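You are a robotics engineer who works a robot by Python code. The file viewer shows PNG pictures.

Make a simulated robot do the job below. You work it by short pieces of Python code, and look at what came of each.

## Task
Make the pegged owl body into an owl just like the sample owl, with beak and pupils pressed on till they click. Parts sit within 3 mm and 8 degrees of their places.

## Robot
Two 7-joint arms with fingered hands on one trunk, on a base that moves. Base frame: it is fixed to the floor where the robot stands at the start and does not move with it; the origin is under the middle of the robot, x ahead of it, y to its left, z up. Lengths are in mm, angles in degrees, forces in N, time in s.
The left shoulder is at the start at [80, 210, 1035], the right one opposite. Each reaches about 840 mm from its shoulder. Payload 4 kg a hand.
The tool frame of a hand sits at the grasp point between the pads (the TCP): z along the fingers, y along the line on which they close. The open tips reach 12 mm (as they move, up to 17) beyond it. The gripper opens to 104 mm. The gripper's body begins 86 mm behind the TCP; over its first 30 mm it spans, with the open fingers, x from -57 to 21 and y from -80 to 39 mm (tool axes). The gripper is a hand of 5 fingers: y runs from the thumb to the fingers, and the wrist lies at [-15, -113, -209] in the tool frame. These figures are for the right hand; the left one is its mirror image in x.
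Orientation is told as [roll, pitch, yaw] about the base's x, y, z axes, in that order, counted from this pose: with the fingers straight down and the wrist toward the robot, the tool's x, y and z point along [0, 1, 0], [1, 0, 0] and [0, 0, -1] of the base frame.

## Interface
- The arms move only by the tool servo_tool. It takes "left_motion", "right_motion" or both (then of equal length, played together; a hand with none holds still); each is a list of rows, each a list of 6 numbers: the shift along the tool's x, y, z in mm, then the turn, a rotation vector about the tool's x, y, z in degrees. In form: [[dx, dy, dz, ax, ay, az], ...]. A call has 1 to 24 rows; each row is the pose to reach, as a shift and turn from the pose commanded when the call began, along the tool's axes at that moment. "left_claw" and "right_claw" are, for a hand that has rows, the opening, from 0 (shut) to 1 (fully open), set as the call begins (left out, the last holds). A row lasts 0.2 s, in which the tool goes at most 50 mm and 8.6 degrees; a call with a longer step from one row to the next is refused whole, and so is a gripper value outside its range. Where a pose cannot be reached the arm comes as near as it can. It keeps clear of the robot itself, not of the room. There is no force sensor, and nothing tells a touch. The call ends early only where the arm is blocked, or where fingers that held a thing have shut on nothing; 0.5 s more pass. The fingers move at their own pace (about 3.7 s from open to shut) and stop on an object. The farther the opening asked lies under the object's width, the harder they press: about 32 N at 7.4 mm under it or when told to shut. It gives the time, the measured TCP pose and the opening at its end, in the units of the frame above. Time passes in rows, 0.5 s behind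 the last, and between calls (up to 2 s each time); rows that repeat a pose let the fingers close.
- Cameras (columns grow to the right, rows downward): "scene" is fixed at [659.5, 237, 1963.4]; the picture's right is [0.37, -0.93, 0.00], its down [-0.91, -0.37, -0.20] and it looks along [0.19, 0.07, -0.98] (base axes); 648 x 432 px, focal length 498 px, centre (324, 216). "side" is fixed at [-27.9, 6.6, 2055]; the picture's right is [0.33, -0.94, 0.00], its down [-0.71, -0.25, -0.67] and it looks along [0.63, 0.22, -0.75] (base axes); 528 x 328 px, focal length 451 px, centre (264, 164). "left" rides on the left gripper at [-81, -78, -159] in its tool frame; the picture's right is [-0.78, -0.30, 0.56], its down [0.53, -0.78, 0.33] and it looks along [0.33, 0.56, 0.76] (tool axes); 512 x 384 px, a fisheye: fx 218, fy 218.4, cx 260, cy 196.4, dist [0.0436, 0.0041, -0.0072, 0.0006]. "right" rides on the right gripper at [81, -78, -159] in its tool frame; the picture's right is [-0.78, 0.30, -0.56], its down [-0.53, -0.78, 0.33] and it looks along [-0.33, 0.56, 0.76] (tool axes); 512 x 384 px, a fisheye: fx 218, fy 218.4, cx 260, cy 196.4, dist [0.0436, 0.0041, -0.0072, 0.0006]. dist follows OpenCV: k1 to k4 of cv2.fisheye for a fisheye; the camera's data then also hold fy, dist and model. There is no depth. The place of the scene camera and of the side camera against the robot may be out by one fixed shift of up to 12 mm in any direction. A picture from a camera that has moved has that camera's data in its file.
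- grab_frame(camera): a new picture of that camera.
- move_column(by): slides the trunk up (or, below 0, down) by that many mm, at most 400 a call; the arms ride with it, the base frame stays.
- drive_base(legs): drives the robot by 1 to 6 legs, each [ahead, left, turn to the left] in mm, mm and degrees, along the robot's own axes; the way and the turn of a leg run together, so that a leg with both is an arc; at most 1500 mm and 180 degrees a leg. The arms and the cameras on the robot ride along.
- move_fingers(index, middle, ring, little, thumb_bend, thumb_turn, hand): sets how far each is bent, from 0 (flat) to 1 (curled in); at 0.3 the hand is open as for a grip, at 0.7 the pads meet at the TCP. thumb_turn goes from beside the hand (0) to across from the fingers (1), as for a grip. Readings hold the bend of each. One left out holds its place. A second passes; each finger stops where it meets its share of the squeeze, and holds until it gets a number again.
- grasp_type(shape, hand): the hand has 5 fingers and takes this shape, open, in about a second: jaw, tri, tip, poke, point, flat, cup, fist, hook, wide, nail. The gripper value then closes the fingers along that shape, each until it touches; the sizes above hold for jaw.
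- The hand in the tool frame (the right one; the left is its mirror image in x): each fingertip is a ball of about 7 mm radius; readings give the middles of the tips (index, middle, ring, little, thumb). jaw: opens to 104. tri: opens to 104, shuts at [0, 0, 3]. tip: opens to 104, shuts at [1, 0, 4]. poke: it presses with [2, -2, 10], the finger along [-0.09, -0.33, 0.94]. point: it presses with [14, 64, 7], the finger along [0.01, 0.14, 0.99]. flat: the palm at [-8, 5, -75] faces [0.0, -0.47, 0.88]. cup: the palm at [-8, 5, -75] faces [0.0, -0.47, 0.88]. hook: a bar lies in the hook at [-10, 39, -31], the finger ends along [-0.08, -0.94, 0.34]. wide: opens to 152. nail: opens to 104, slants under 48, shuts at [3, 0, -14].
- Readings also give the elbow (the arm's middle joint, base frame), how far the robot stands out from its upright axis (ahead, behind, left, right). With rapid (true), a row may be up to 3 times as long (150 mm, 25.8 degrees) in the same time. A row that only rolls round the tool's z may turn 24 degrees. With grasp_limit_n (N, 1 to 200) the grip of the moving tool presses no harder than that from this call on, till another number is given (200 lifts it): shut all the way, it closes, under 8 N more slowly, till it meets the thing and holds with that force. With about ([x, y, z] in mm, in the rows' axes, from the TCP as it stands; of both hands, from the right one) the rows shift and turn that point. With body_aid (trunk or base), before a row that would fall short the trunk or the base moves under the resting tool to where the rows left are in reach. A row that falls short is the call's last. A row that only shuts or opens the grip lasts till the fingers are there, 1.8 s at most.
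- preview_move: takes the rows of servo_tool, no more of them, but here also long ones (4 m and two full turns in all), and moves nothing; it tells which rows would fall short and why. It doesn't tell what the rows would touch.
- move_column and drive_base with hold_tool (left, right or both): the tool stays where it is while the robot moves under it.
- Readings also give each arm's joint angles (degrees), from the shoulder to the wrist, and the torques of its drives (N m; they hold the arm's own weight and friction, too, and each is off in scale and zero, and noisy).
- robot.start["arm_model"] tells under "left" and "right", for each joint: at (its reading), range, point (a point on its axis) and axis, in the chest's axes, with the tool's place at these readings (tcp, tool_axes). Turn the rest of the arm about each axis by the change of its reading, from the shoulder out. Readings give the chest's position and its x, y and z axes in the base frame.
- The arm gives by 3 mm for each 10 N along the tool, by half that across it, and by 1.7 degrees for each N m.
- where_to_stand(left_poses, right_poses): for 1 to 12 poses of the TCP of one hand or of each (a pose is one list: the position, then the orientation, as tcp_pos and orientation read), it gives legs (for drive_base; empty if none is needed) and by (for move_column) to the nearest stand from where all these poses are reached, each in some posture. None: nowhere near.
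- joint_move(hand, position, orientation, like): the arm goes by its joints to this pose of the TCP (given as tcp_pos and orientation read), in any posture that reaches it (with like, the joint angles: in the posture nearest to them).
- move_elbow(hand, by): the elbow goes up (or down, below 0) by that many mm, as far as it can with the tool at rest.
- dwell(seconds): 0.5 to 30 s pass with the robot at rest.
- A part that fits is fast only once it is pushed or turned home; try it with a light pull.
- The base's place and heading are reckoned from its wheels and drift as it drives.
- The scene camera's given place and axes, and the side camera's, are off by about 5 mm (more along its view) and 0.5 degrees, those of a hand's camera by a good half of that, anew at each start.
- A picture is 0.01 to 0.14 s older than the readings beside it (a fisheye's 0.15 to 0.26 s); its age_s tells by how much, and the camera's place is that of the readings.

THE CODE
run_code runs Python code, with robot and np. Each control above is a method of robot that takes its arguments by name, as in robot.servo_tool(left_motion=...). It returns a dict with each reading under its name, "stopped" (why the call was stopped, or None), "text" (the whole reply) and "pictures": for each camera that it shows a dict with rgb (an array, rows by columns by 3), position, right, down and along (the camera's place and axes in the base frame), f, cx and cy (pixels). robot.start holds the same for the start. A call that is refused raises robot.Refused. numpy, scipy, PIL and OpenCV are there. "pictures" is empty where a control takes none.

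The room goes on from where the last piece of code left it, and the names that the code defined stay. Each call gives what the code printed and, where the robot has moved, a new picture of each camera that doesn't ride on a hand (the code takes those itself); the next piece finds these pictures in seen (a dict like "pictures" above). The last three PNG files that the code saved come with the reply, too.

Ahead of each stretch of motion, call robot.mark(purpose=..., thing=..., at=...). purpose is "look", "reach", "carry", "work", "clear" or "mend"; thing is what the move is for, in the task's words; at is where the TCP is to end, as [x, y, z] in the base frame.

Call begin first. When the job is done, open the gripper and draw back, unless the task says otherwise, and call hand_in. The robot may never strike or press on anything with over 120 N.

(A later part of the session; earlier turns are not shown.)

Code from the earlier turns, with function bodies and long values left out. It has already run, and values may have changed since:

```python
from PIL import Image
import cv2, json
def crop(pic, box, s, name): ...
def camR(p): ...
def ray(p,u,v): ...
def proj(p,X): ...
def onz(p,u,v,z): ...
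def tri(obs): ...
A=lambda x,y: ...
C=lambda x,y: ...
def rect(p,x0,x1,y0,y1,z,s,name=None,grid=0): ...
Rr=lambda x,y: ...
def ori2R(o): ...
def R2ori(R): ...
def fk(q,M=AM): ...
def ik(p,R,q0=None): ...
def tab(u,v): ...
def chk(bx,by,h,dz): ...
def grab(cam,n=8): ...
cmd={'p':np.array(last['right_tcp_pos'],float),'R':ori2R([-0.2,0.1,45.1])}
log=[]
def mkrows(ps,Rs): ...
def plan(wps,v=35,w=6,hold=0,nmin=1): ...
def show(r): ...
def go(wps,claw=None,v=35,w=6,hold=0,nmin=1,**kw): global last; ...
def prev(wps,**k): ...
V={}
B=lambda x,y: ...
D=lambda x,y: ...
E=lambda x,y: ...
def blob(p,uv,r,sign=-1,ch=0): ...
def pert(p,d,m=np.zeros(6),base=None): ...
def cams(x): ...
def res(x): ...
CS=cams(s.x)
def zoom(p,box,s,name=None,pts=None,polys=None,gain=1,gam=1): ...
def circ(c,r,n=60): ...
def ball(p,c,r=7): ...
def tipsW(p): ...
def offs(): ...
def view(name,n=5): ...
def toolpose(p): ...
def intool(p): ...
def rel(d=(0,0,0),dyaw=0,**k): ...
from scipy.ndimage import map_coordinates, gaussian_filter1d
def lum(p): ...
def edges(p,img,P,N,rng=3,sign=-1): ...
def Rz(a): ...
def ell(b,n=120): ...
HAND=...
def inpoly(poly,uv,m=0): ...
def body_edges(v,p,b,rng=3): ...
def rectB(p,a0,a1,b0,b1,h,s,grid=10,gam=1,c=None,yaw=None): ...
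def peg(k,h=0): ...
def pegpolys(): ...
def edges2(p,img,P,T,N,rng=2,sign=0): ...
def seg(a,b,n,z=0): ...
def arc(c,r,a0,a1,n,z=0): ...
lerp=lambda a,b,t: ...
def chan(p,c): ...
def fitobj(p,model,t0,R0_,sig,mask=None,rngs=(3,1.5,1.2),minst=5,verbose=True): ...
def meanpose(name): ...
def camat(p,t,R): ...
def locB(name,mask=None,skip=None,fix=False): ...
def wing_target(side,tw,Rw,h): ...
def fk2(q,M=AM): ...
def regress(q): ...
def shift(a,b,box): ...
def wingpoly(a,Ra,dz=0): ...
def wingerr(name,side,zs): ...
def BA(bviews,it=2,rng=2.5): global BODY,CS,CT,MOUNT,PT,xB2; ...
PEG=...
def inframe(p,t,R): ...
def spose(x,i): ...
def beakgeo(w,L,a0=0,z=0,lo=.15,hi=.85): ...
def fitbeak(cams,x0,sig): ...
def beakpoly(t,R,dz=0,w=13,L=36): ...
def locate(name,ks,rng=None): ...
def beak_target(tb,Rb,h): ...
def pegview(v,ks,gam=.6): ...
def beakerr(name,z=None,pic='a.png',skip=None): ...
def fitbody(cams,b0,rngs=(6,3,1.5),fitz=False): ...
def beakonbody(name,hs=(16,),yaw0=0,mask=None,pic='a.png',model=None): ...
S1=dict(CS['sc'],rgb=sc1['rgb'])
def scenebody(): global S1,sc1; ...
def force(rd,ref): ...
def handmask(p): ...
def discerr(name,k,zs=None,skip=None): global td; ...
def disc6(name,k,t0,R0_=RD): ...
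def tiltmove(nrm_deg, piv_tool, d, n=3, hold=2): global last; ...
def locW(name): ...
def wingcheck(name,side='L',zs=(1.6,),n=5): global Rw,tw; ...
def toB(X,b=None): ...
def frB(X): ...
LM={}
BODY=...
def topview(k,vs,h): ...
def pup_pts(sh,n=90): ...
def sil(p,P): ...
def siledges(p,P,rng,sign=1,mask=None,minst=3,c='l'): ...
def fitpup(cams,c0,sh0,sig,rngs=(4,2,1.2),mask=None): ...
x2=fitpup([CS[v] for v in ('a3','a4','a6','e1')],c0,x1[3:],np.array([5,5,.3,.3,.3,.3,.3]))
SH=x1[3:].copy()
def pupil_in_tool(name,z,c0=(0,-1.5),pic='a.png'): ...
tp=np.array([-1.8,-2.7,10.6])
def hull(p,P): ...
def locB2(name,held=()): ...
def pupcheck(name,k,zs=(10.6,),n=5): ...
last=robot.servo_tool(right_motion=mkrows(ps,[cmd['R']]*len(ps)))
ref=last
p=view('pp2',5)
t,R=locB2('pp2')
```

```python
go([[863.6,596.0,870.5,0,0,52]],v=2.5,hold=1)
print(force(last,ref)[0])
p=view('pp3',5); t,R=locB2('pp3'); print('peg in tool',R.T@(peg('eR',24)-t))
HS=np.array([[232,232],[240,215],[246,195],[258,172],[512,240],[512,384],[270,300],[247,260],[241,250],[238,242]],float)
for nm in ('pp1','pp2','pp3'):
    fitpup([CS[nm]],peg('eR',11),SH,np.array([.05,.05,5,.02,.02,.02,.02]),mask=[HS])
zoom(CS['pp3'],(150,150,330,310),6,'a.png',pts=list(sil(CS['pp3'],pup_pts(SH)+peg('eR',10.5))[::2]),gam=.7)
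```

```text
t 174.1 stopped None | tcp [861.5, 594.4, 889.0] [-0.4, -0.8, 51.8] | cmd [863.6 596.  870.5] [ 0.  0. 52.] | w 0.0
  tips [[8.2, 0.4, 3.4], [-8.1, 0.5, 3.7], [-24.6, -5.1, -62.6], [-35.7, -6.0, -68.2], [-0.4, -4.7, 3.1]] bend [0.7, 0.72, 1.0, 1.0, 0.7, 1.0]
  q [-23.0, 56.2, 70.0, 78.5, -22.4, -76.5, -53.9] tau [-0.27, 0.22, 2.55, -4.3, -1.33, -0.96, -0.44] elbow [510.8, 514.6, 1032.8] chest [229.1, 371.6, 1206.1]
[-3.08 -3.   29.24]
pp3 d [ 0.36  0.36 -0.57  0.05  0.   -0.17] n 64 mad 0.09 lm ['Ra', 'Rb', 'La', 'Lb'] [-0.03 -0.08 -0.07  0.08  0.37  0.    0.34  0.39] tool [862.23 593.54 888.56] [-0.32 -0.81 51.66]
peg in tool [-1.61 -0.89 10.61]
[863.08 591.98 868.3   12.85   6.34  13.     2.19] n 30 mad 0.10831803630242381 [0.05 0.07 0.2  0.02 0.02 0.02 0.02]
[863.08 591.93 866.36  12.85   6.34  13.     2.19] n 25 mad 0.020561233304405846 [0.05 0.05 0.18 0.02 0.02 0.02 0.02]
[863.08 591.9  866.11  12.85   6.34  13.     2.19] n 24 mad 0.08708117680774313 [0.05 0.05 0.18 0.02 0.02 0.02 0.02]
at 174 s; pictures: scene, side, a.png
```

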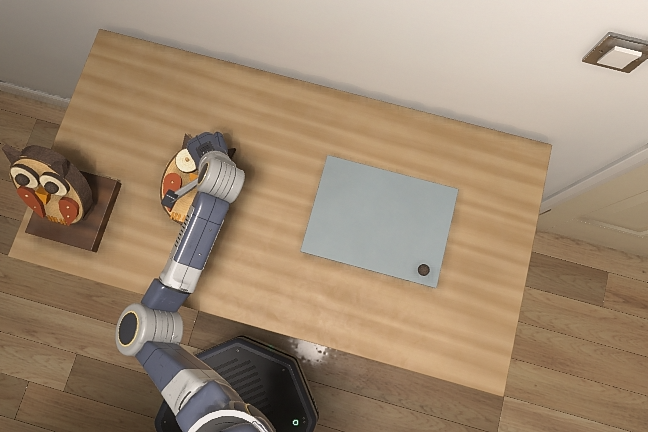

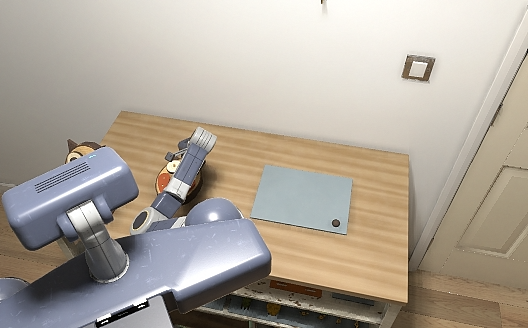

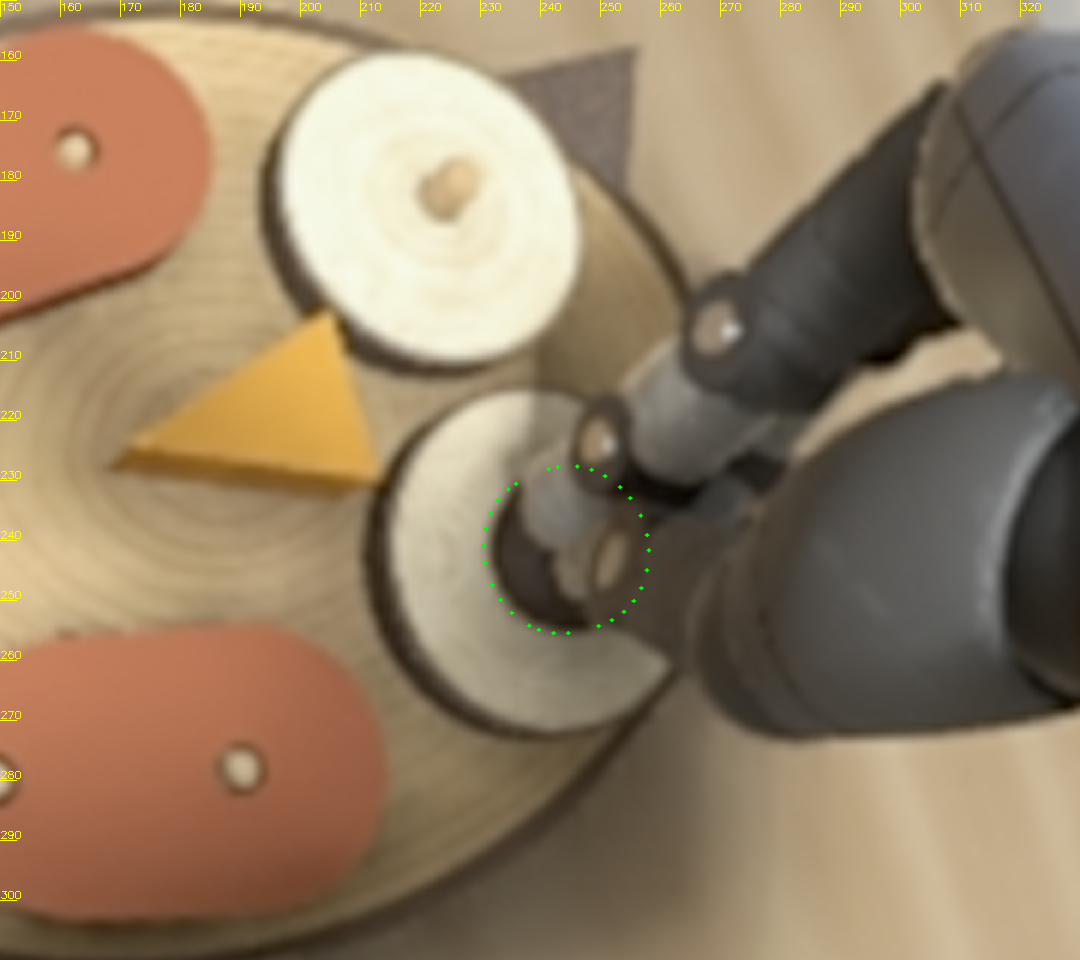

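```python
robot.mark(purpose='work',thing='pupil',at=[863,594,876])
go([[863.8,596.6,892,0,0,52]],v=7)
go([[863.8,596.6,892,0,0,52]],claw=0.33,hold=1,grasp_limit_n=6)
ref=last
p=view('pp4',5); t,R=locB2('pp4'); print('peg in tool',R.T@(peg('eR',24)-t))
x=fitpup([CS['pp4']],peg('eR',11),SH,np.array([.05,.05,5,1,.02,.02,.02]),mask=handmask(V['pp4']))
x=fitpup([CS['pp4']],peg('eR',11),SH,np.array([.05,.05,5,.02,.02,.02,.02]),mask=handmask(V['pp4']))
zoom(CS['pp4'],(190,200,300,300),10,'a.png',pts=list(sil(CS['pp4'],pup_pts(SH)+x[:3])[::2]),polys=[circ(peg('eR',9),25.5)],gam=.6)
```

```text
t 175.4 stopped None | tcp [860.9, 594.2, 894.7] [0.1, -0.1, 52.1] | cmd [863.8 596.6 892. ] [ 0.  0. 52.] | w 0.0
  tips [[8.2, 0.4, 3.4], [-8.5, 1.4, 2.8], [-24.7, -5.1, -62.3], [-36.1, -5.8, -66.8], [-0.8, -4.9, 3.0]] bend [0.71, 0.71, 1.0, 1.0, 0.7, 1.0]
  q [-23.5, 57.5, 70.3, 79.5, -23.9, -78.2, -54.1] tau [-0.69, 12.35, -4.28, 2.42, 0.88, 0.04, -0.19] elbow [510.8, 517.8, 1039.0] chest [232.3, 373.3, 1205.9]
t 176.8 stopped None | tcp [860.9, 594.2, 894.6] [0.1, 0.0, 52.1] | cmd [863.8 596.6 892. ] [ 0.  0. 52.] | w 34.2
  tips [[8.6, 24.3, 3.8], [-8.5, 24.0, 3.7], [-25.1, -7.0, -56.2], [-36.0, -8.1, -61.7], [0.0, -25.0, 2.4]] bend [0.57, 0.57, 0.95, 0.96, 0.57, 1.0]
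  q [-23.5, 57.5, 70.3, 79.6, -23.9, -78.2, -54.1] tau [-0.25, 11.78, -4.02, 2.2, 0.93, 0.12, -0.2] elbow [510.1, 519.7, 1039.0] chest [232.6, 373.3, 1205.9]
pp4 d [ 0.04  0.59 -0.98  0.04 -0.01 -0.22] n 67 mad 0.1 lm ['Ra', 'Rb', 'La', 'Lb'] [-0.18 -0.09 -0.11  0.03  0.38 -0.27  0.07  0.43] tool [861.9  593.96 893.61] [ 0.06 -0.08 51.89]
peg in tool [-2.2  -0.9  15.66]
[863.08 591.76 866.09  12.69   6.34  13.     2.19] n 54 mad 0.09996723725612833 [0.05 0.07 0.13 0.05 0.02 0.02 0.02]
[863.1  591.71 866.05  12.8    6.33  13.     2.19] n 54 mad 0.09870093471560916 [0.06 0.07 0.14 0.04 0.02 0.02 0.02]
at 177 s; pictures: scene, side, a.png
```

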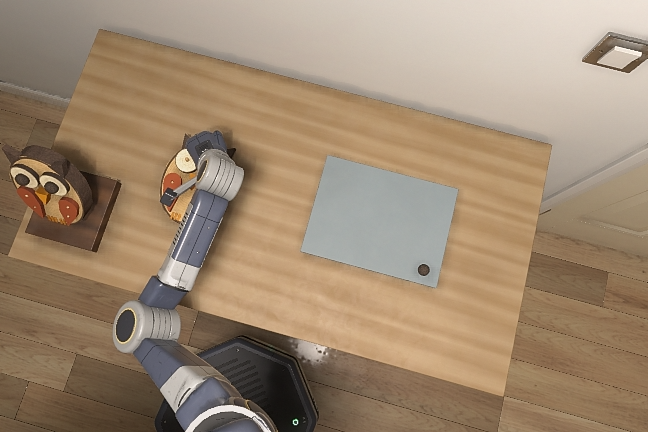

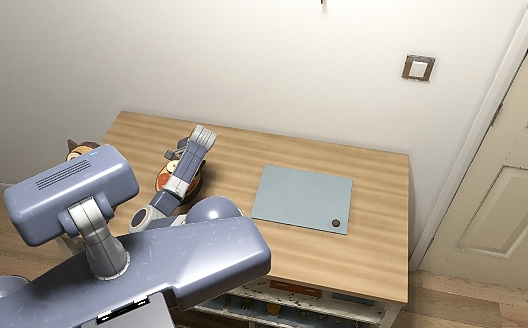

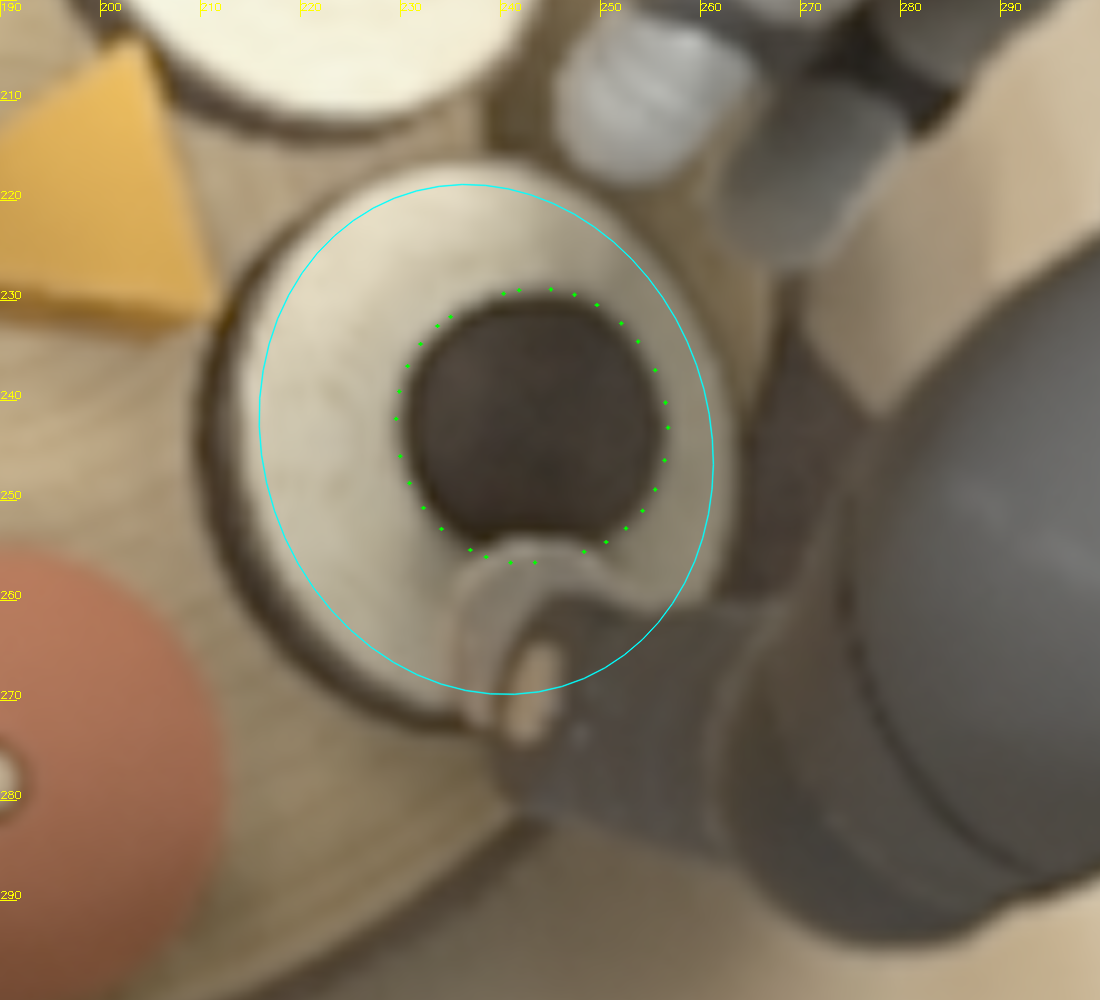

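```python
print(list(V.keys()))
ks=list(V.keys()); i=ks.index('now')
for nm in ks[i-8:i+1]:
    try:
        print(nm, meanpose(nm)[0].round(1), V[nm]['tips'][[0,1,4]].ravel()); a=pupil_in_tool(nm,10.6,tp,pic=None)
    except Exception as e: print(nm,e)
print(LM, PEG)
```

```text
['a1', 'a2', 'a3', 'r1', 'r0', 'l0', 'l1', 'sc', 'sd', 'a4', 'a5', 'a6', 'a7', 'a8', 'a9', 'b1', 'b2', 'b2b', 'b3', 'b4', 'b5', 'b6', 'c1', 'c2', 'c3', 'c4', 'c5', 'c6', 'c7', 'c8', 'c9', 'c10', 'c11', 'c12', 'c13', 'c14', 'c15', 'c16', 'c17', 'c18', 'd1', 'd2', 'd3', 'd4', 'd5', 'd6', 'e1', 'e2', 'e2b', 'e2c', 'e3', 'e4', 'e5', 'e6', 'e7', 'e8', 'e9', 'e10', 'f1', 'f2', 'f3', 'f4', 'f5', 'f6', 'f7', 'f8', 'g1', 'g2', 'g3', 'g4', 'g5', 'g6', 'g7', 'g7b', 'g8', 'g9', 'now', 'pp1', 'pp2', 'pp3', 'pp4']
g3 [905.2 330.9 840.3] [  8.6  13.    3.9  -9.1  16.1   4.   -0.5 -19.5   3.1]
[ -1.88   2.78 -10.6   12.85   6.33  13.     2.19] n 38 mad 0.10174827629503456 [0.07 0.14 0.02 0.02 0.02 0.02 0.02]
g4 [907.  333.3 858.7] [  8.6  13.    3.9  -9.1  16.1   4.   -0.5 -19.5   3.1]
[ -1.78   2.67 -10.6   12.84   6.33  13.     2.19] n 38 mad 0.11144285285509242 [0.07 0.13 0.02 0.03 0.02 0.02 0.02]
g5 [863.1 594.7 892.6] [  8.6  13.    3.9  -9.1  16.1   4.   -0.5 -19.5   3.1]
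[ -1.67   2.78 -10.6   12.79   6.33  13.     2.19] n 36 mad 0.2932960154651219 [0.09 0.17 0.02 0.07 0.02 0.02 0.02]
g6 [862.  593.4 888.4] [  8.6  13.    3.9  -9.1  16.1   4.   -0.5 -19.5   3.1]
[ -1.77   2.57 -10.6   12.8    6.33  13.     2.19] n 38 mad 0.10577917936312647 [0.07 0.14 0.02 0.06 0.02 0.02 0.02]
g7 [863.4 593.9 886.5] [  8.6  13.    3.9  -9.1  16.1   4.   -0.5 -19.5   3.1]
[ -1.81   2.53 -10.6   12.83   6.33  13.     2.19] n 38 mad 0.09748231607835517 [0.07 0.13 0.02 0.03 0.02 0.02 0.02]
g7b [863.4 593.4 885.5] [  8.6  13.    3.9  -9.1  16.1   4.   -0.5 -19.5   3.1]
[ -1.82   2.58 -10.6   12.83   6.33  13.     2.19] n 38 mad 0.11701619469932066 [0.07 0.14 0.02 0.03 0.02 0.02 0.02]
g8 [863.5 595.2 882.7] [  8.8  12.9   4.5  -9.1  16.1   4.    1.3 -20.3   3.7]
[ -2.13   2.36 -10.6   12.85   6.34  13.     2.19] n 38 mad 0.09702948392867794 [0.06 0.14 0.02 0.02 0.02 0.02 0.02]
g9 [862.5 594.7 877.3] [  8.8  12.9   4.5  -9.1  16.1   4.    0.5 -19.3   2.2]
[ -2.3    2.22 -10.6   12.85   6.34  13.     2.19] n 37 mad 0.08648154523781386 [0.06 0.14 0.02 0.02 0.02 0.02 0.02]
now [862.5 594.7 877.3] [  8.8  12.9   4.5  -9.1  16.1   4.    0.5 -19.3   2.2]
[ -2.28   2.22 -10.6   12.85   6.34  13.     2.19] n 37 mad 0.09184661495427064 [0.06 0.14 0.02 0.02 0.02 0.02 0.02]
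{'Ra': array([-15.8 , -45.6 ,  10.05]), 'Rb': array([-48.85, -37.2 ,  10.2 ]), 'La': array([-15.3 ,  46.25,  10.  ]), 'Lb': array([-48.5,  38. ,  10. ])} {'eL': (43.85, 31.4), 'eR': (43.45, -30.65), 'k': (6.2, 0.2), 'La': (-15.3, 46.25), 'Lb': (-48.5, 38.0), 'Ra': (-15.3, -45.75), 'Rb': (-48.2, -37.4)}
at 177 s; pictures: none, as the robot has not moved
```

```python
robot.mark(purpose='work',thing='pupil',at=[863,595,876])
go([[864.3,597.6,873.6,0,0,52]],v=7,hold=1)
print(force(last,ref)[0]); ref2=last
p=view('pp5',5); t,R=locB2('pp5'); print('peg in tool',R.T@(peg('eR',10)-t))
x=fitpup([CS['pp5']],peg('eR',11),SH,np.array([.05,.05,5,.02,.02,.02,.02]),mask=handmask(V['pp5']))
zoom(CS['pp5'],(190,190,300,290),10,'a.png',pts=list(sil(CS['pp5'],pup_pts(SH)+x[:3])[::2]),polys=[circ(peg('eR',9),28)],gam=.6)
```

```text
t 178.1 stopped None | tcp [863.1, 595.6, 876.0] [0.1, -0.1, 52.1] | cmd [864.3 597.6 873.6] [ 0.  0. 52.] | w 34.5
  tips [[8.6, 24.3, 3.8], [-8.5, 24.0, 3.7], [-25.1, -7.0, -56.2], [-36.0, -8.1, -61.7], [0.0, -25.0, 2.4]] bend [0.57, 0.57, 0.95, 0.96, 0.56, 1.0]
  q [-23.5, 55.6, 71.0, 77.7, -22.3, -75.6, -54.2] tau [0.13, 11.26, -3.7, 1.51, 0.65, 0.12, -0.17] elbow [509.0, 511.4, 1032.7] chest [232.0, 373.0, 1206.0]
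[-0.54 -0.01  2.13]
pp5 d [-0.42  0.18 -0.77  0.06  0.   -0.14] n 61 mad 0.1 lm ['Ra', 'Rb', 'La', 'Lb'] [-0.04 -0.1  -0.11  0.03  0.27  0.44  0.15  0.46] tool [862.23 595.8  875.1 ] [ 0.08 -0.1  52.01]
peg in tool [-3.07 -2.55 11.14]
[863.09 591.85 865.75  12.84   6.33  13.     2.19] n 57 mad 0.10186588126752519 [0.05 0.05 0.12 0.02 0.02 0.02 0.02]
at 178 s; pictures: scene, side, a.png
```

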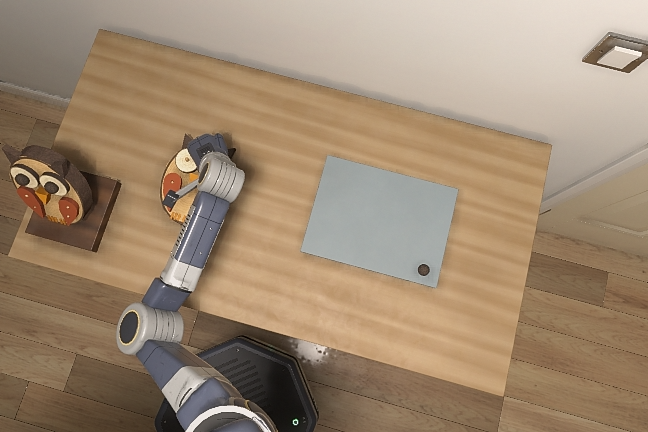

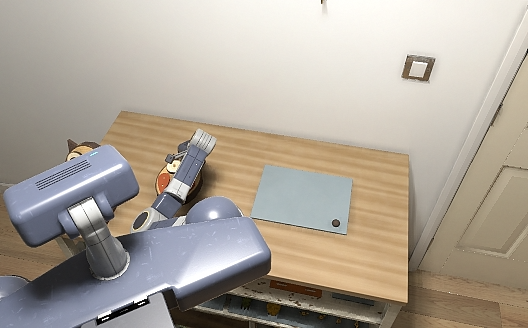

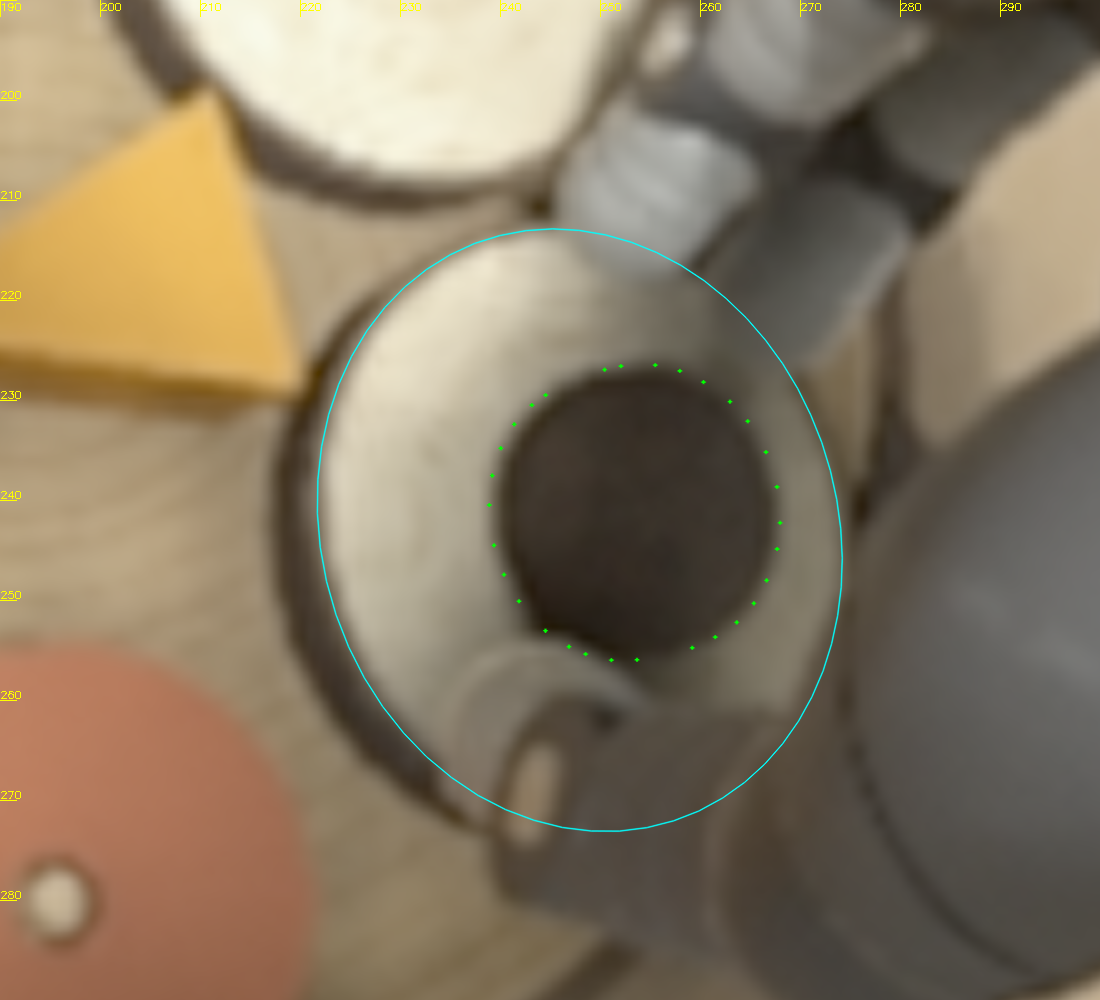

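```python
go([[864.7,597.3,874.0,0,0,52]],claw=0.0,hold=3,grasp_limit_n=6)
print(force(last,ref)[0])
p=view('pp6',5); t,R=locB2('pp6'); print('peg in tool',R.T@(peg('eR',10)-t))
x=fitpup([CS['pp6']],peg('eR',11),SH,np.array([.05,.05,5,.02,.02,.02,.02]),mask=handmask(V['pp6']))
go([[864.7,597.3,878.0,0,0,52]],v=2,hold=1)
print(force(last,ref)[0])
p=view('pp7',5); t,R=locB2('pp7'); print('peg in tool',R.T@(peg('eR',10)-t))
x=fitpup([CS['pp7']],peg('eR',11),SH,np.array([.05,.05,5,.02,.02,.02,.02]),mask=handmask(V['pp7']))
a=[zoom(CS[n],(205,195,290,285),7,None,pts=list(sil(CS[n],pup_pts(SH)+peg('eR',11.8))[::2]),gam=.6) for n in ('pp6','pp7')]
Image.fromarray(np.hstack(a)).save('a.png')
```

```text
t 180.2 stopped None | tcp [862.9, 595.3, 876.1] [0.1, 0.0, 52.1] | cmd [864.7 597.3 874. ] [ 0.  0. 52.] | w 16.8
  tips [[9.3, 11.5, 3.9], [-9.0, 16.2, 4.5], [-25.1, -8.5, -63.1], [-35.9, -7.9, -69.5], [0.4, -19.3, 2.9]] bend [0.66, 0.63, 1.0, 1.0, 0.62, 1.0]
  q [-23.4, 55.6, 71.0, 77.8, -22.3, -75.7, -54.2] tau [0.05, 10.27, -2.94, 1.87, 0.58, 0.07, -0.25] elbow [509.0, 511.4, 1032.7] chest [232.0, 373.2, 1206.0]
[-0.49  0.38  3.13]
pp6 d [-0.33  0.34 -0.75  0.05  0.   -0.12] n 61 mad 0.11 lm ['Ra', 'Rb', 'La', 'Lb'] [ 0.01  0.08 -0.04 -0.09  0.17  0.07  0.16  0.4 ] tool [862.1  595.71 875.26] [ 0.08 -0.03 52.05]
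peg in tool [-3.12 -2.39 11.3 ]
[863.09 591.88 865.87  12.83   6.33  13.     2.19] n 34 mad 0.1172679283290584 [0.05 0.06 0.16 0.03 0.02 0.02 0.02]
t 181.5 stopped None | tcp [860.4, 596.7, 881.8] [-0.1, -0.2, 52.0] | cmd [864.7 597.3 878. ] [ 0.  0. 52.] | w 15.6
  tips [[8.6, 10.4, 2.6], [-8.5, 13.5, 2.9], [-25.3, -5.0, -64.1], [-36.8, -5.9, -70.5], [0.6, -16.1, 3.1]] bend [0.69, 0.65, 1.0, 1.0, 0.63, 1.0]
  q [-23.4, 56.1, 70.6, 78.2, -22.6, -76.2, -54.0] tau [0.4, 11.51, -3.83, 1.41, 0.69, 0.27, -0.21] elbow [509.3, 514.1, 1032.9] chest [232.2, 372.4, 1204.4]
[-1.28 -0.3   2.23]
pp7 d [ 1.34  0.97 -2.79  0.04  0.01 -0.17] n 63 mad 0.1 lm ['Ra', 'Rb', 'La', 'Lb'] [ 0.07  0.11 -0.05 -0.09  0.45  0.1   0.43  0.11] tool [862.5  596.09 879.31] [-0.05 -0.24 51.84]
peg in tool [-3.01 -2.98 15.35]
[863.09 591.87 866.19  12.82   6.33  13.     2.19] n 33 mad 0.10416969172524117 [0.05 0.07 0.16 0.04 0.02 0.02 0.02]
at 181 s; pictures: scene, side, a.png
```

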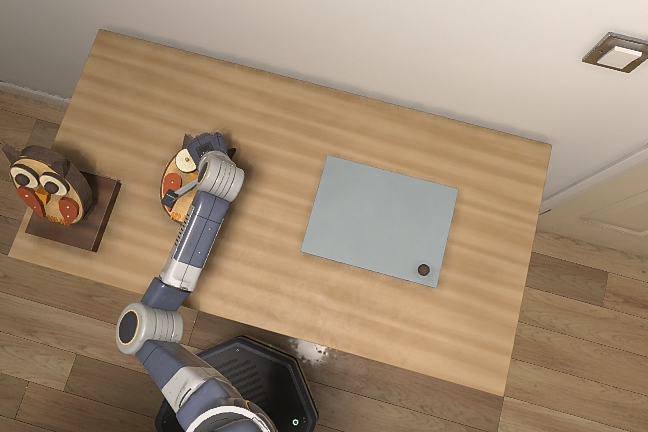

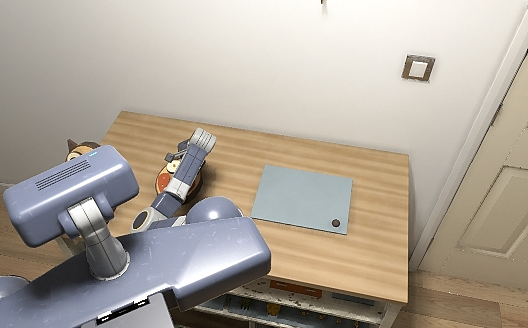

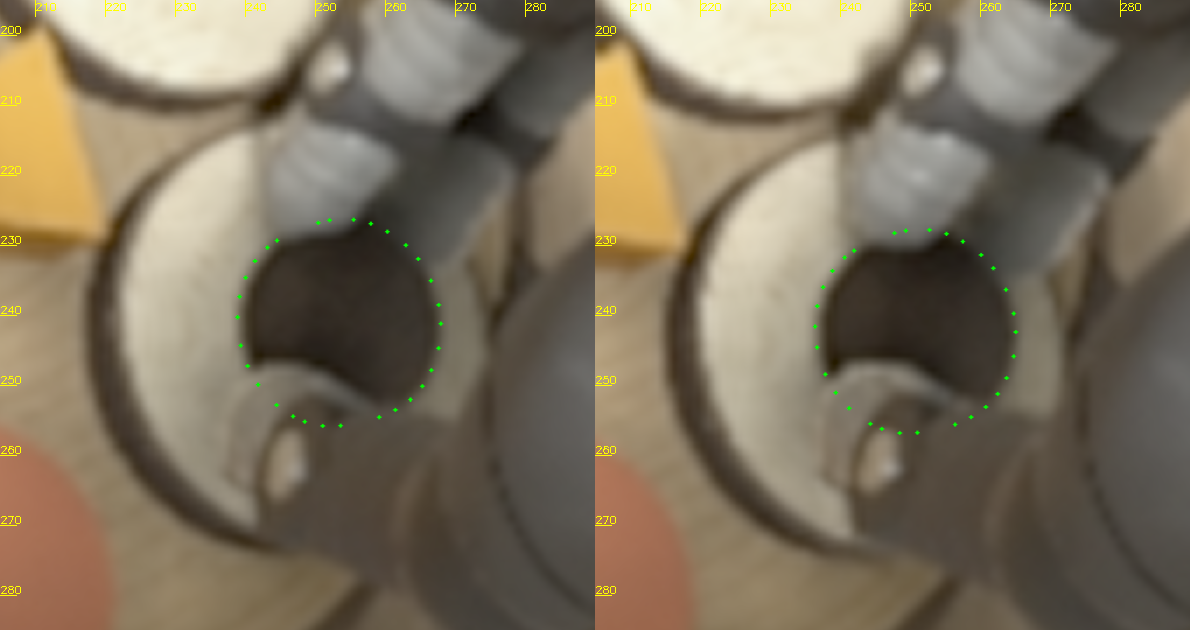

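```python
q=intool(V['now']); locB2('now',[hull(q,tp+pup_pts(SH)*[1,1,-1])])
def rect(p,c,z,half=34,s=8,gam=.7):
    g=np.arange(-half,half,1/s); X,Y=np.meshgrid(g,-g); P=np.c_[c[0]+X.ravel(),c[1]+Y.ravel(),np.full(X.size,z)]
    uv=proj(p,P).astype(np.float32); im=cv2.remap(np.asarray(p['rgb'],np.float32),uv[:,0].reshape(X.shape),uv[:,1].reshape(X.shape),cv2.INTER_CUBIC)
    im=np.ascontiguousarray((255*np.clip(im/255,0,1)**gam).astype(np.uint8))
    for r_ in (12.85,28): cv2.circle(im,(half*s*8,half*s*8),int(r_*s*8),(0,255,255),1,cv2.LINE_AA,3)
    cv2.drawMarker(im,(half*s,half*s),(0,255,0),0,8)
    return im
ims=[]
for nm in ('g5','now','pp1','pp2','pp4','pp5'):
    im=rect(CS[nm],peg('eR'),BODY[2]+10,s=6); cv2.putText(im,nm,(5,15),0,.6,(255,0,0),2); ims.append(im)
Image.fromarray(np.vstack([np.hstack(ims[:3]),np.hstack(ims[3:])])).save('a.png')
# near-edge profile
for nm in ('g9','now','pp1','pp2','pp3','pp4','pp5','pp6','pp7'):
    out=[]
    for ang in (165,180,195,210,225):
        r_=np.arange(6,20,.05); P=peg('eR',10)+r_[:,None]*[np.cos(np.radians(ang)),np.sin(np.radians(ang)),0]
        uv=proj(CS[nm],P); g=gaussian_filter1d(map_coordinates(chan(CS[nm],'l'),[uv[:,1],uv[:,0]],order=3),8,order=1); e1=r_[g.argmax()]
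        r_=np.arange(24,31,.05); P=peg('eR',10)+r_[:,None]*[np.cos(np.radians(ang)),np.sin(np.radians(ang)),0]
        uv=proj(CS[nm],P); g=gaussian_filter1d(map_coordinates(chan(CS[nm],'l'),[uv[:,1],uv[:,0]],order=3),8,order=1); e2=r_[g.argmin()]
        out.append((round(e1,2),round(e2,2)))
    print(nm,np.array(out).T.tolist())
```

```text
now d [ 0.67  0.72 -1.38  0.04 -0.02 -0.13] n 61 mad 0.1 lm ['Ra', 'Rb', 'La', 'Lb'] [-0.08  0.   -0.14 -0.05  0.49  0.15  0.36  0.37] tool [863.24 595.32 875.94] [ 0.13 -0.21 51.97]
g9 [[11.6, 11.55, 11.3, 7.2, 6.65], [27.2, 27.55, 27.4, 27.55, 27.55]]
now [[11.6, 11.6, 11.35, 7.3, 6.65], [27.2, 27.5, 27.4, 27.55, 27.55]]
pp1 [[11.0, 10.75, 10.65, 10.85, 10.95], [27.2, 27.9, 27.7, 28.0, 27.95]]
pp2 [[11.6, 11.8, 11.8, 11.55, 11.9], [28.0, 27.45, 27.6, 27.9, 27.8]]
pp3 [[11.65, 11.75, 11.85, 11.9, 11.9], [28.0, 27.55, 27.65, 27.9, 27.95]]
pp4 [[11.65, 11.45, 11.65, 11.9, 12.1], [27.45, 27.9, 27.75, 27.9, 27.95]]
pp5 [[11.75, 11.8, 11.75, 12.15, 13.0], [27.55, 27.5, 27.7, 27.7, 30.0]]
pp6 [[11.8, 11.65, 11.75, 7.15, 6.55], [27.65, 27.3, 27.5, 27.6, 27.65]]
pp7 [[11.6, 11.75, 12.0, 15.55, 7.35], [27.85, 27.45, 27.5, 27.7, 27.75]]
at 181 s; pictures: a.png
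```

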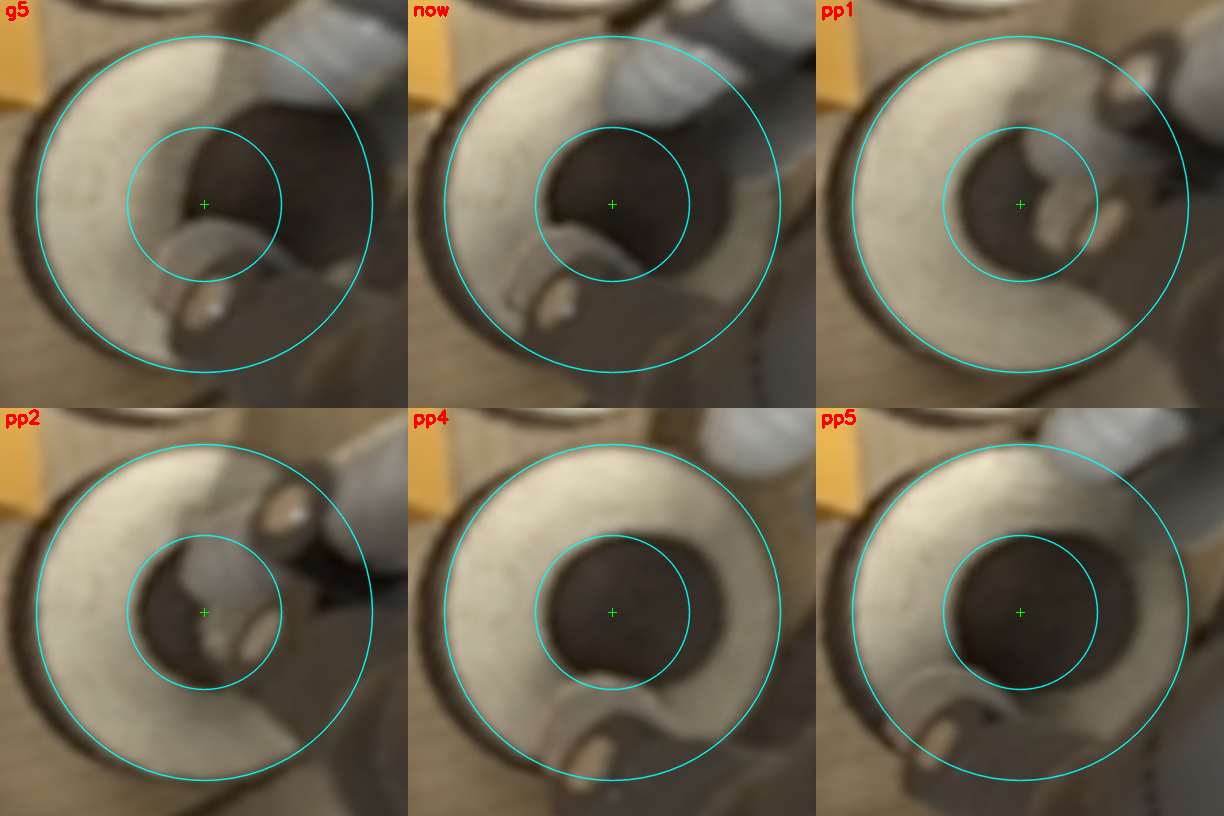

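```python
robot.mark(purpose='clear',thing='pupil',at=[863,595,882])
go([[864.3,597.3,880.0,0,0,52]],claw=0.36,hold=1)
R22=ori2R([0,0,22]); T2=np.r_[x2[:2],0]-R22@[-1,-1.8,0]; print(T2)
W=[[864,590,903,0,0,51],[850,400,905,0,0,40],[T2[0]+2,T2[1]+40,880,0,0,24],[T2[0]+.8,T2[1]+1.5,859,0,0,22]]
prev(W)
robot.mark(purpose='reach',thing='pupil',at=[float(T2[0]),float(T2[1]),840])
go(W,v=36,hold=2); ref=last
p=view('h1',5); t,R=meanpose('h1'); c=camat(V['h1'],t,R)
x=fitpup([c],np.r_[x2[:2],829.4],SH,np.array([5,5,.02,.02,.02,.02,.02]),mask=handmask(V['h1']))
print('tcp',t,'pupil in tool',R.T@(x[:3]-t))
zoom(c,(170,180,320,310),7,'a.png',pts=list(sil(c,pup_pts(SH)+x[:3])[::2]),gam=.7)
```

```text
t 182.4 stopped None | tcp [862.4, 595.5, 881.2] [0.1, -0.2, 52.2] | cmd [864.3 597.3 880. ] [ 0.  0. 52.] | w 30.6
  tips [[10.0, 19.3, 1.8], [-8.0, 22.5, 2.8], [-24.9, -4.6, -62.6], [-37.1, -5.2, -69.7], [0.5, -24.4, 3.2]] bend [0.61, 0.59, 1.0, 1.0, 0.57, 1.0]
  q [-23.3, 56.1, 70.6, 78.3, -22.6, -76.4, -54.0] tau [-0.49, 11.56, -3.9, 2.36, 0.95, 0.08, -0.19] elbow [508.6, 511.6, 1032.8] chest [233.2, 371.7, 1205.3]
[831.38  62.47   0.  ]
every row is in reach
right fingertips at the last pose, as now bent (base frame): [[848.0, 79.0, 857.0], [856.0, 64.0, 857.0], [836.0, 37.0, 920.0], [838.0, 25.0, 927.0], [806.0, 53.0, 857.0]]
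t 187.3 stopped None | tcp [832.6, 61.2, 860.3] [-0.2, 0.2, 22.1] | cmd [832.18  63.97 859.  ] [ 0.  0. 22.] | w 37.5
  tips [[8.3, 24.7, 4.7], [-7.9, 27.2, 3.5], [-24.8, -7.1, -54.7], [-35.9, -8.0, -62.5], [-0.1, -25.7, 3.2]] bend [0.56, 0.55, 0.95, 0.96, 0.55, 1.0]
  q [46.0, 52.4, 74.3, 82.6, -13.1, -100.5, -91.3] tau [-0.24, 10.67, -3.25, 2.25, 1.08, -0.39, -0.2] elbow [671.2, 297.1, 1018.7] chest [233.6, 371.0, 1205.5]
[830.95  62.34 829.4   12.86   6.34  13.     2.19] n 59 mad 0.09996178481981388 [0.06 0.07 0.02 0.02 0.02 0.02 0.02]
tcp [832.72  60.91 860.95] pupil in tool [ 2.11 -0.97 31.55]
at 187 s; pictures: scene, side, a.png
```

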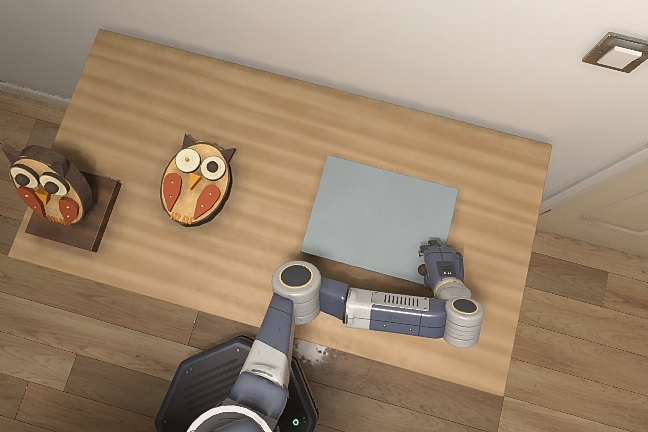

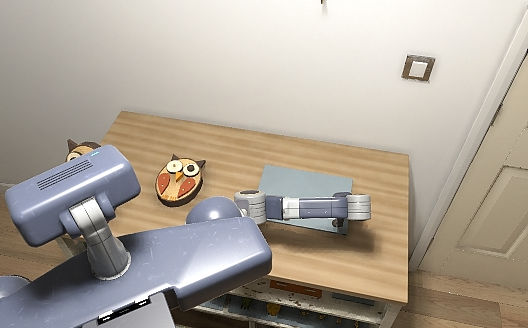

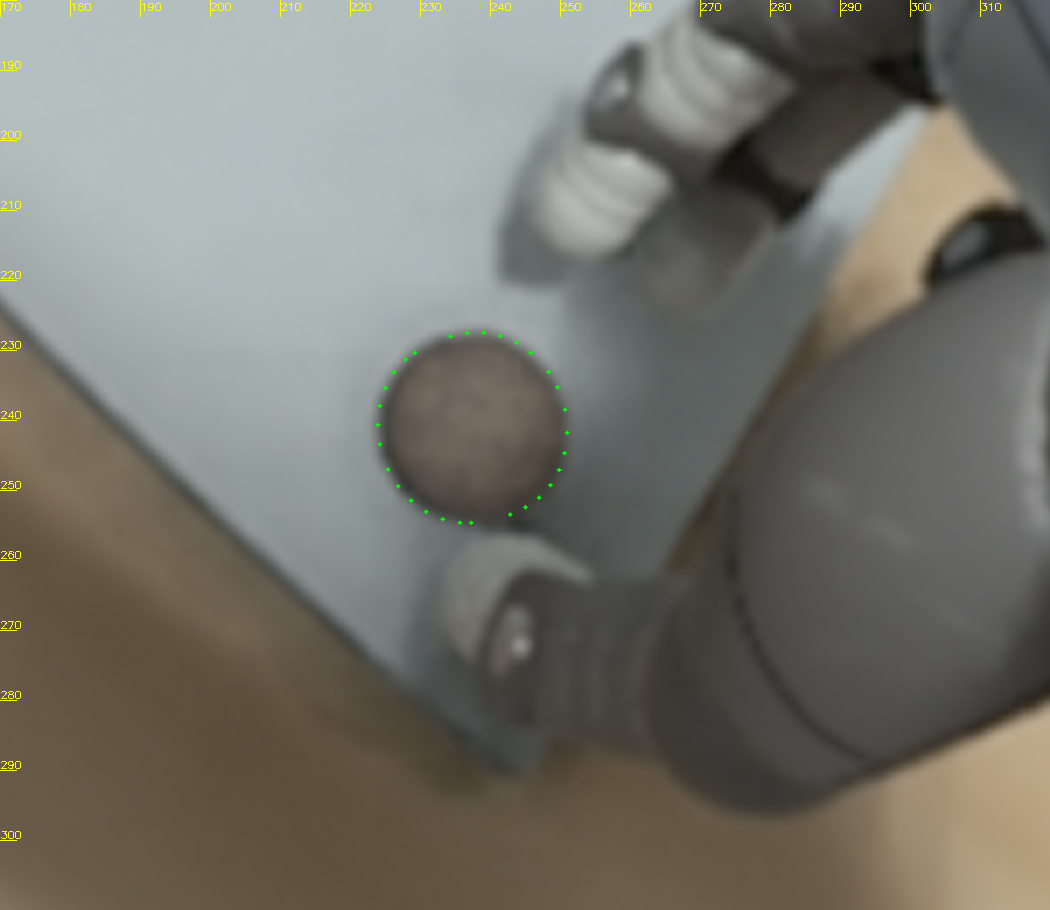

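```python
b=scenebody(); zoom(S1,(150,125,250,235),8,'b.png')
d=R@[2.9,0.6,0]; 
go([[cmd['p'][0]+d[0],cmd['p'][1]+d[1],847,0,0,22],[cmd['p'][0]+d[0],cmd['p'][1]+d[1],837.3,0,0,22]],v=7,hold=1)
print(force(last,ref)[0])
p=view('h2',5); t,R=meanpose('h2'); print(t); a=pupil_in_tool('h2',10.7); print(a)
```

```text
body [817.1  618.63 853.95   5.11  94.67  72.98] n 100 mad 0.09477799853557606
t 188.7 stopped None | tcp [831.6, 65.0, 840.3] [-0.1, 0.0, 22.1] | cmd [831.64  66.88 837.3 ] [ 0.  0. 22.] | w 37.9
  tips [[8.3, 24.7, 4.7], [-8.7, 25.2, 3.9], [-24.8, -7.1, -54.7], [-35.9, -8.0, -62.5], [-0.1, -25.7, 3.2]] bend [0.56, 0.56, 0.95, 0.96, 0.55, 1.0]
  q [44.7, 50.8, 77.0, 81.4, -12.1, -97.6, -92.8] tau [-0.92, 8.66, -2.39, 1.33, 0.46, -0.58, -0.2] elbow [667.2, 298.1, 1011.5] chest [231.9, 372.1, 1205.8]
[ 0.62 -1.05  4.71]
[831.19  64.11 840.09]
[ -3.04   1.37 -10.7   12.88   6.34  13.     2.19] n 50 mad 0.10724393417784914 [0.06 0.08 0.02 0.03 0.02 0.02 0.02]
[-3.04 -1.37 10.7 ]
at 189 s; pictures: scene, side, b.png, a.png
```

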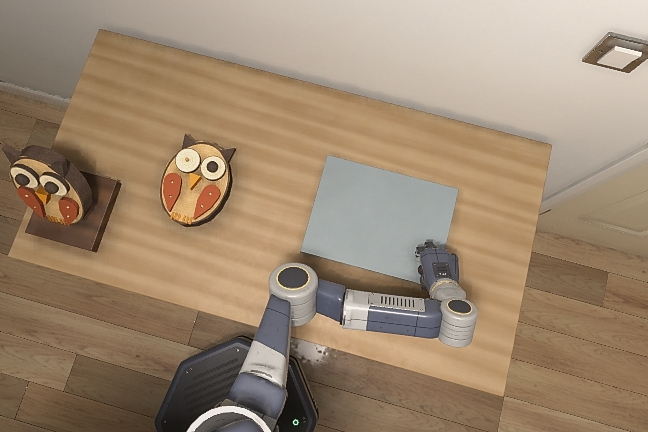

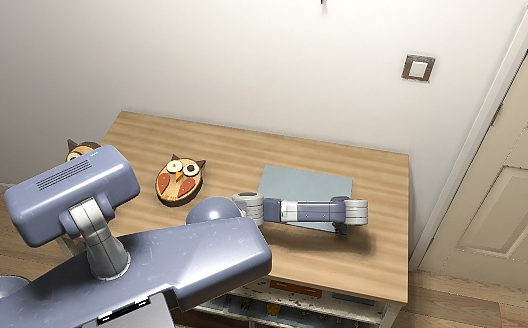

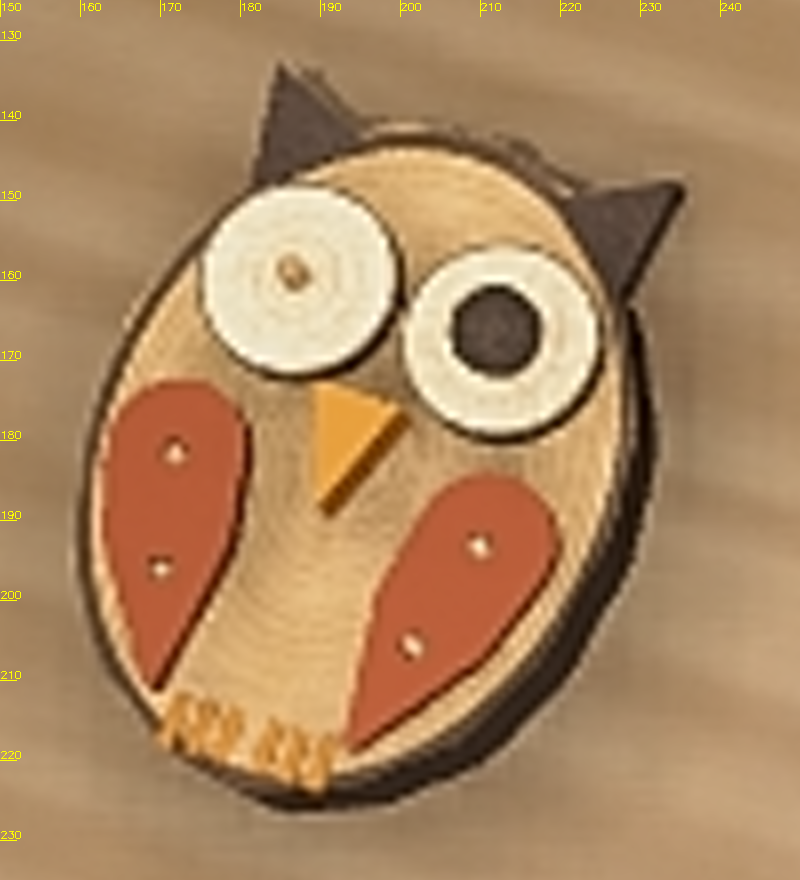

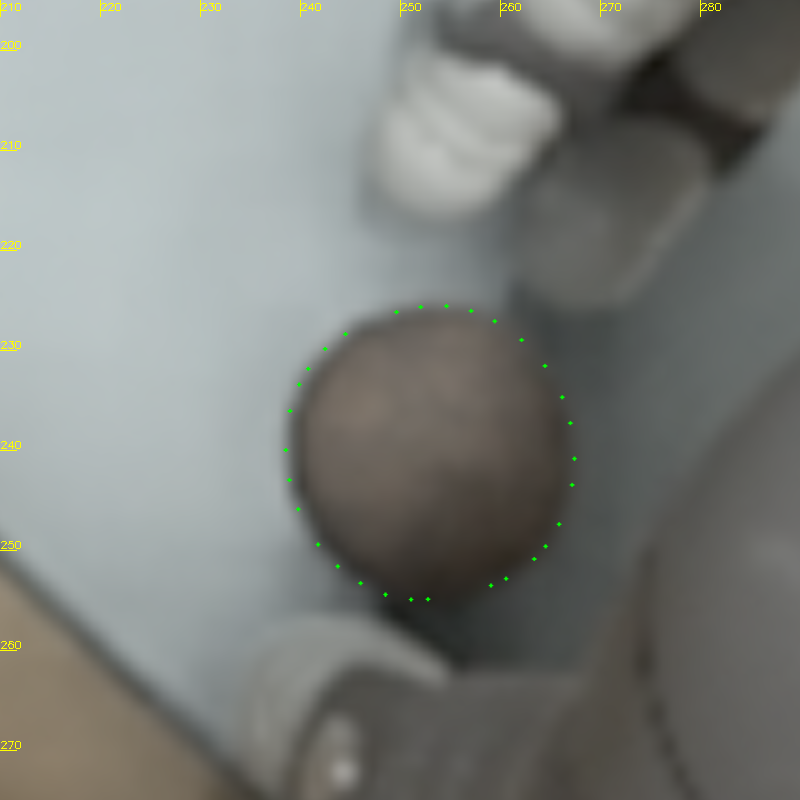

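```python
d=R@[-1.8,0.3,0]
rel([d[0],d[1],0.5],claw=0.0,hold=4,grasp_limit_n=6)
p=view('h3',5); a=pupil_in_tool('h3',10.7); print(a, meanpose('h3')[0])
if 15.5<last['right_gripper_width']<21:
    robot.mark(purpose='carry',thing='pupil',at=[860,656,876])
    rel([0,0,22],v=8,hold=1)
    p=view('h4',5); a=pupil_in_tool('h4',10.7); print(a)
```

```text
t 190.2 stopped None | tcp [832.1, 63.8, 840.0] [-0.1, 0.3, 22.2] | cmd [832.6   65.32 837.8 ] [ 0.  0. 22.] | w 17.8
  tips [[8.6, 12.8, 3.7], [-9.1, 14.9, 4.2], [-24.8, -7.1, -54.7], [-35.9, -8.0, -62.5], [0.0, -22.4, 3.3]] bend [0.65, 0.64, 0.95, 0.96, 0.61, 1.0]
  q [45.0, 51.0, 76.6, 81.0, -12.5, -97.5, -92.6] tau [-0.21, 9.07, -2.52, 1.44, 0.79, -0.33, -0.32] elbow [667.4, 297.7, 1012.6] chest [232.1, 372.2, 1205.7]
[ -1.91   3.65 -10.7   12.87   6.34  13.     2.19] n 39 mad 0.1077079388223821 [0.06 0.13 0.02 0.03 0.02 0.02 0.02]
[-1.91 -3.65 10.7 ] [832.35  62.9  840.15]
t 191.4 stopped None | tcp [830.8, 64.1, 859.7] [-0.1, 0.2, 22.1] | cmd [832.6   65.32 859.8 ] [ 0.  0. 22.] | w 17.1
  tips [[8.6, 12.8, 3.7], [-8.8, 14.7, 4.0], [-25.0, -6.8, -63.9], [-35.9, -6.6, -69.9], [0.4, -20.1, 3.1]] bend [0.65, 0.64, 1.0, 1.0, 0.62, 1.0]
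  q [45.2, 52.4, 75.0, 83.2, -13.3, -100.5, -91.5] tau [-0.12, 11.2, -3.69, 2.09, 0.99, -0.43, -0.2] elbow [673.8, 295.4, 1018.8] chest [233.0, 372.0, 1205.6]
[ -1.72   2.4  -10.7   12.86   6.34  13.     2.19] n 36 mad 0.10191980700098958 [0.06 0.13 0.02 0.02 0.02 0.02 0.02]
[-1.72 -2.4  10.7 ]
at 191 s; pictures: scene, side, a.png
```

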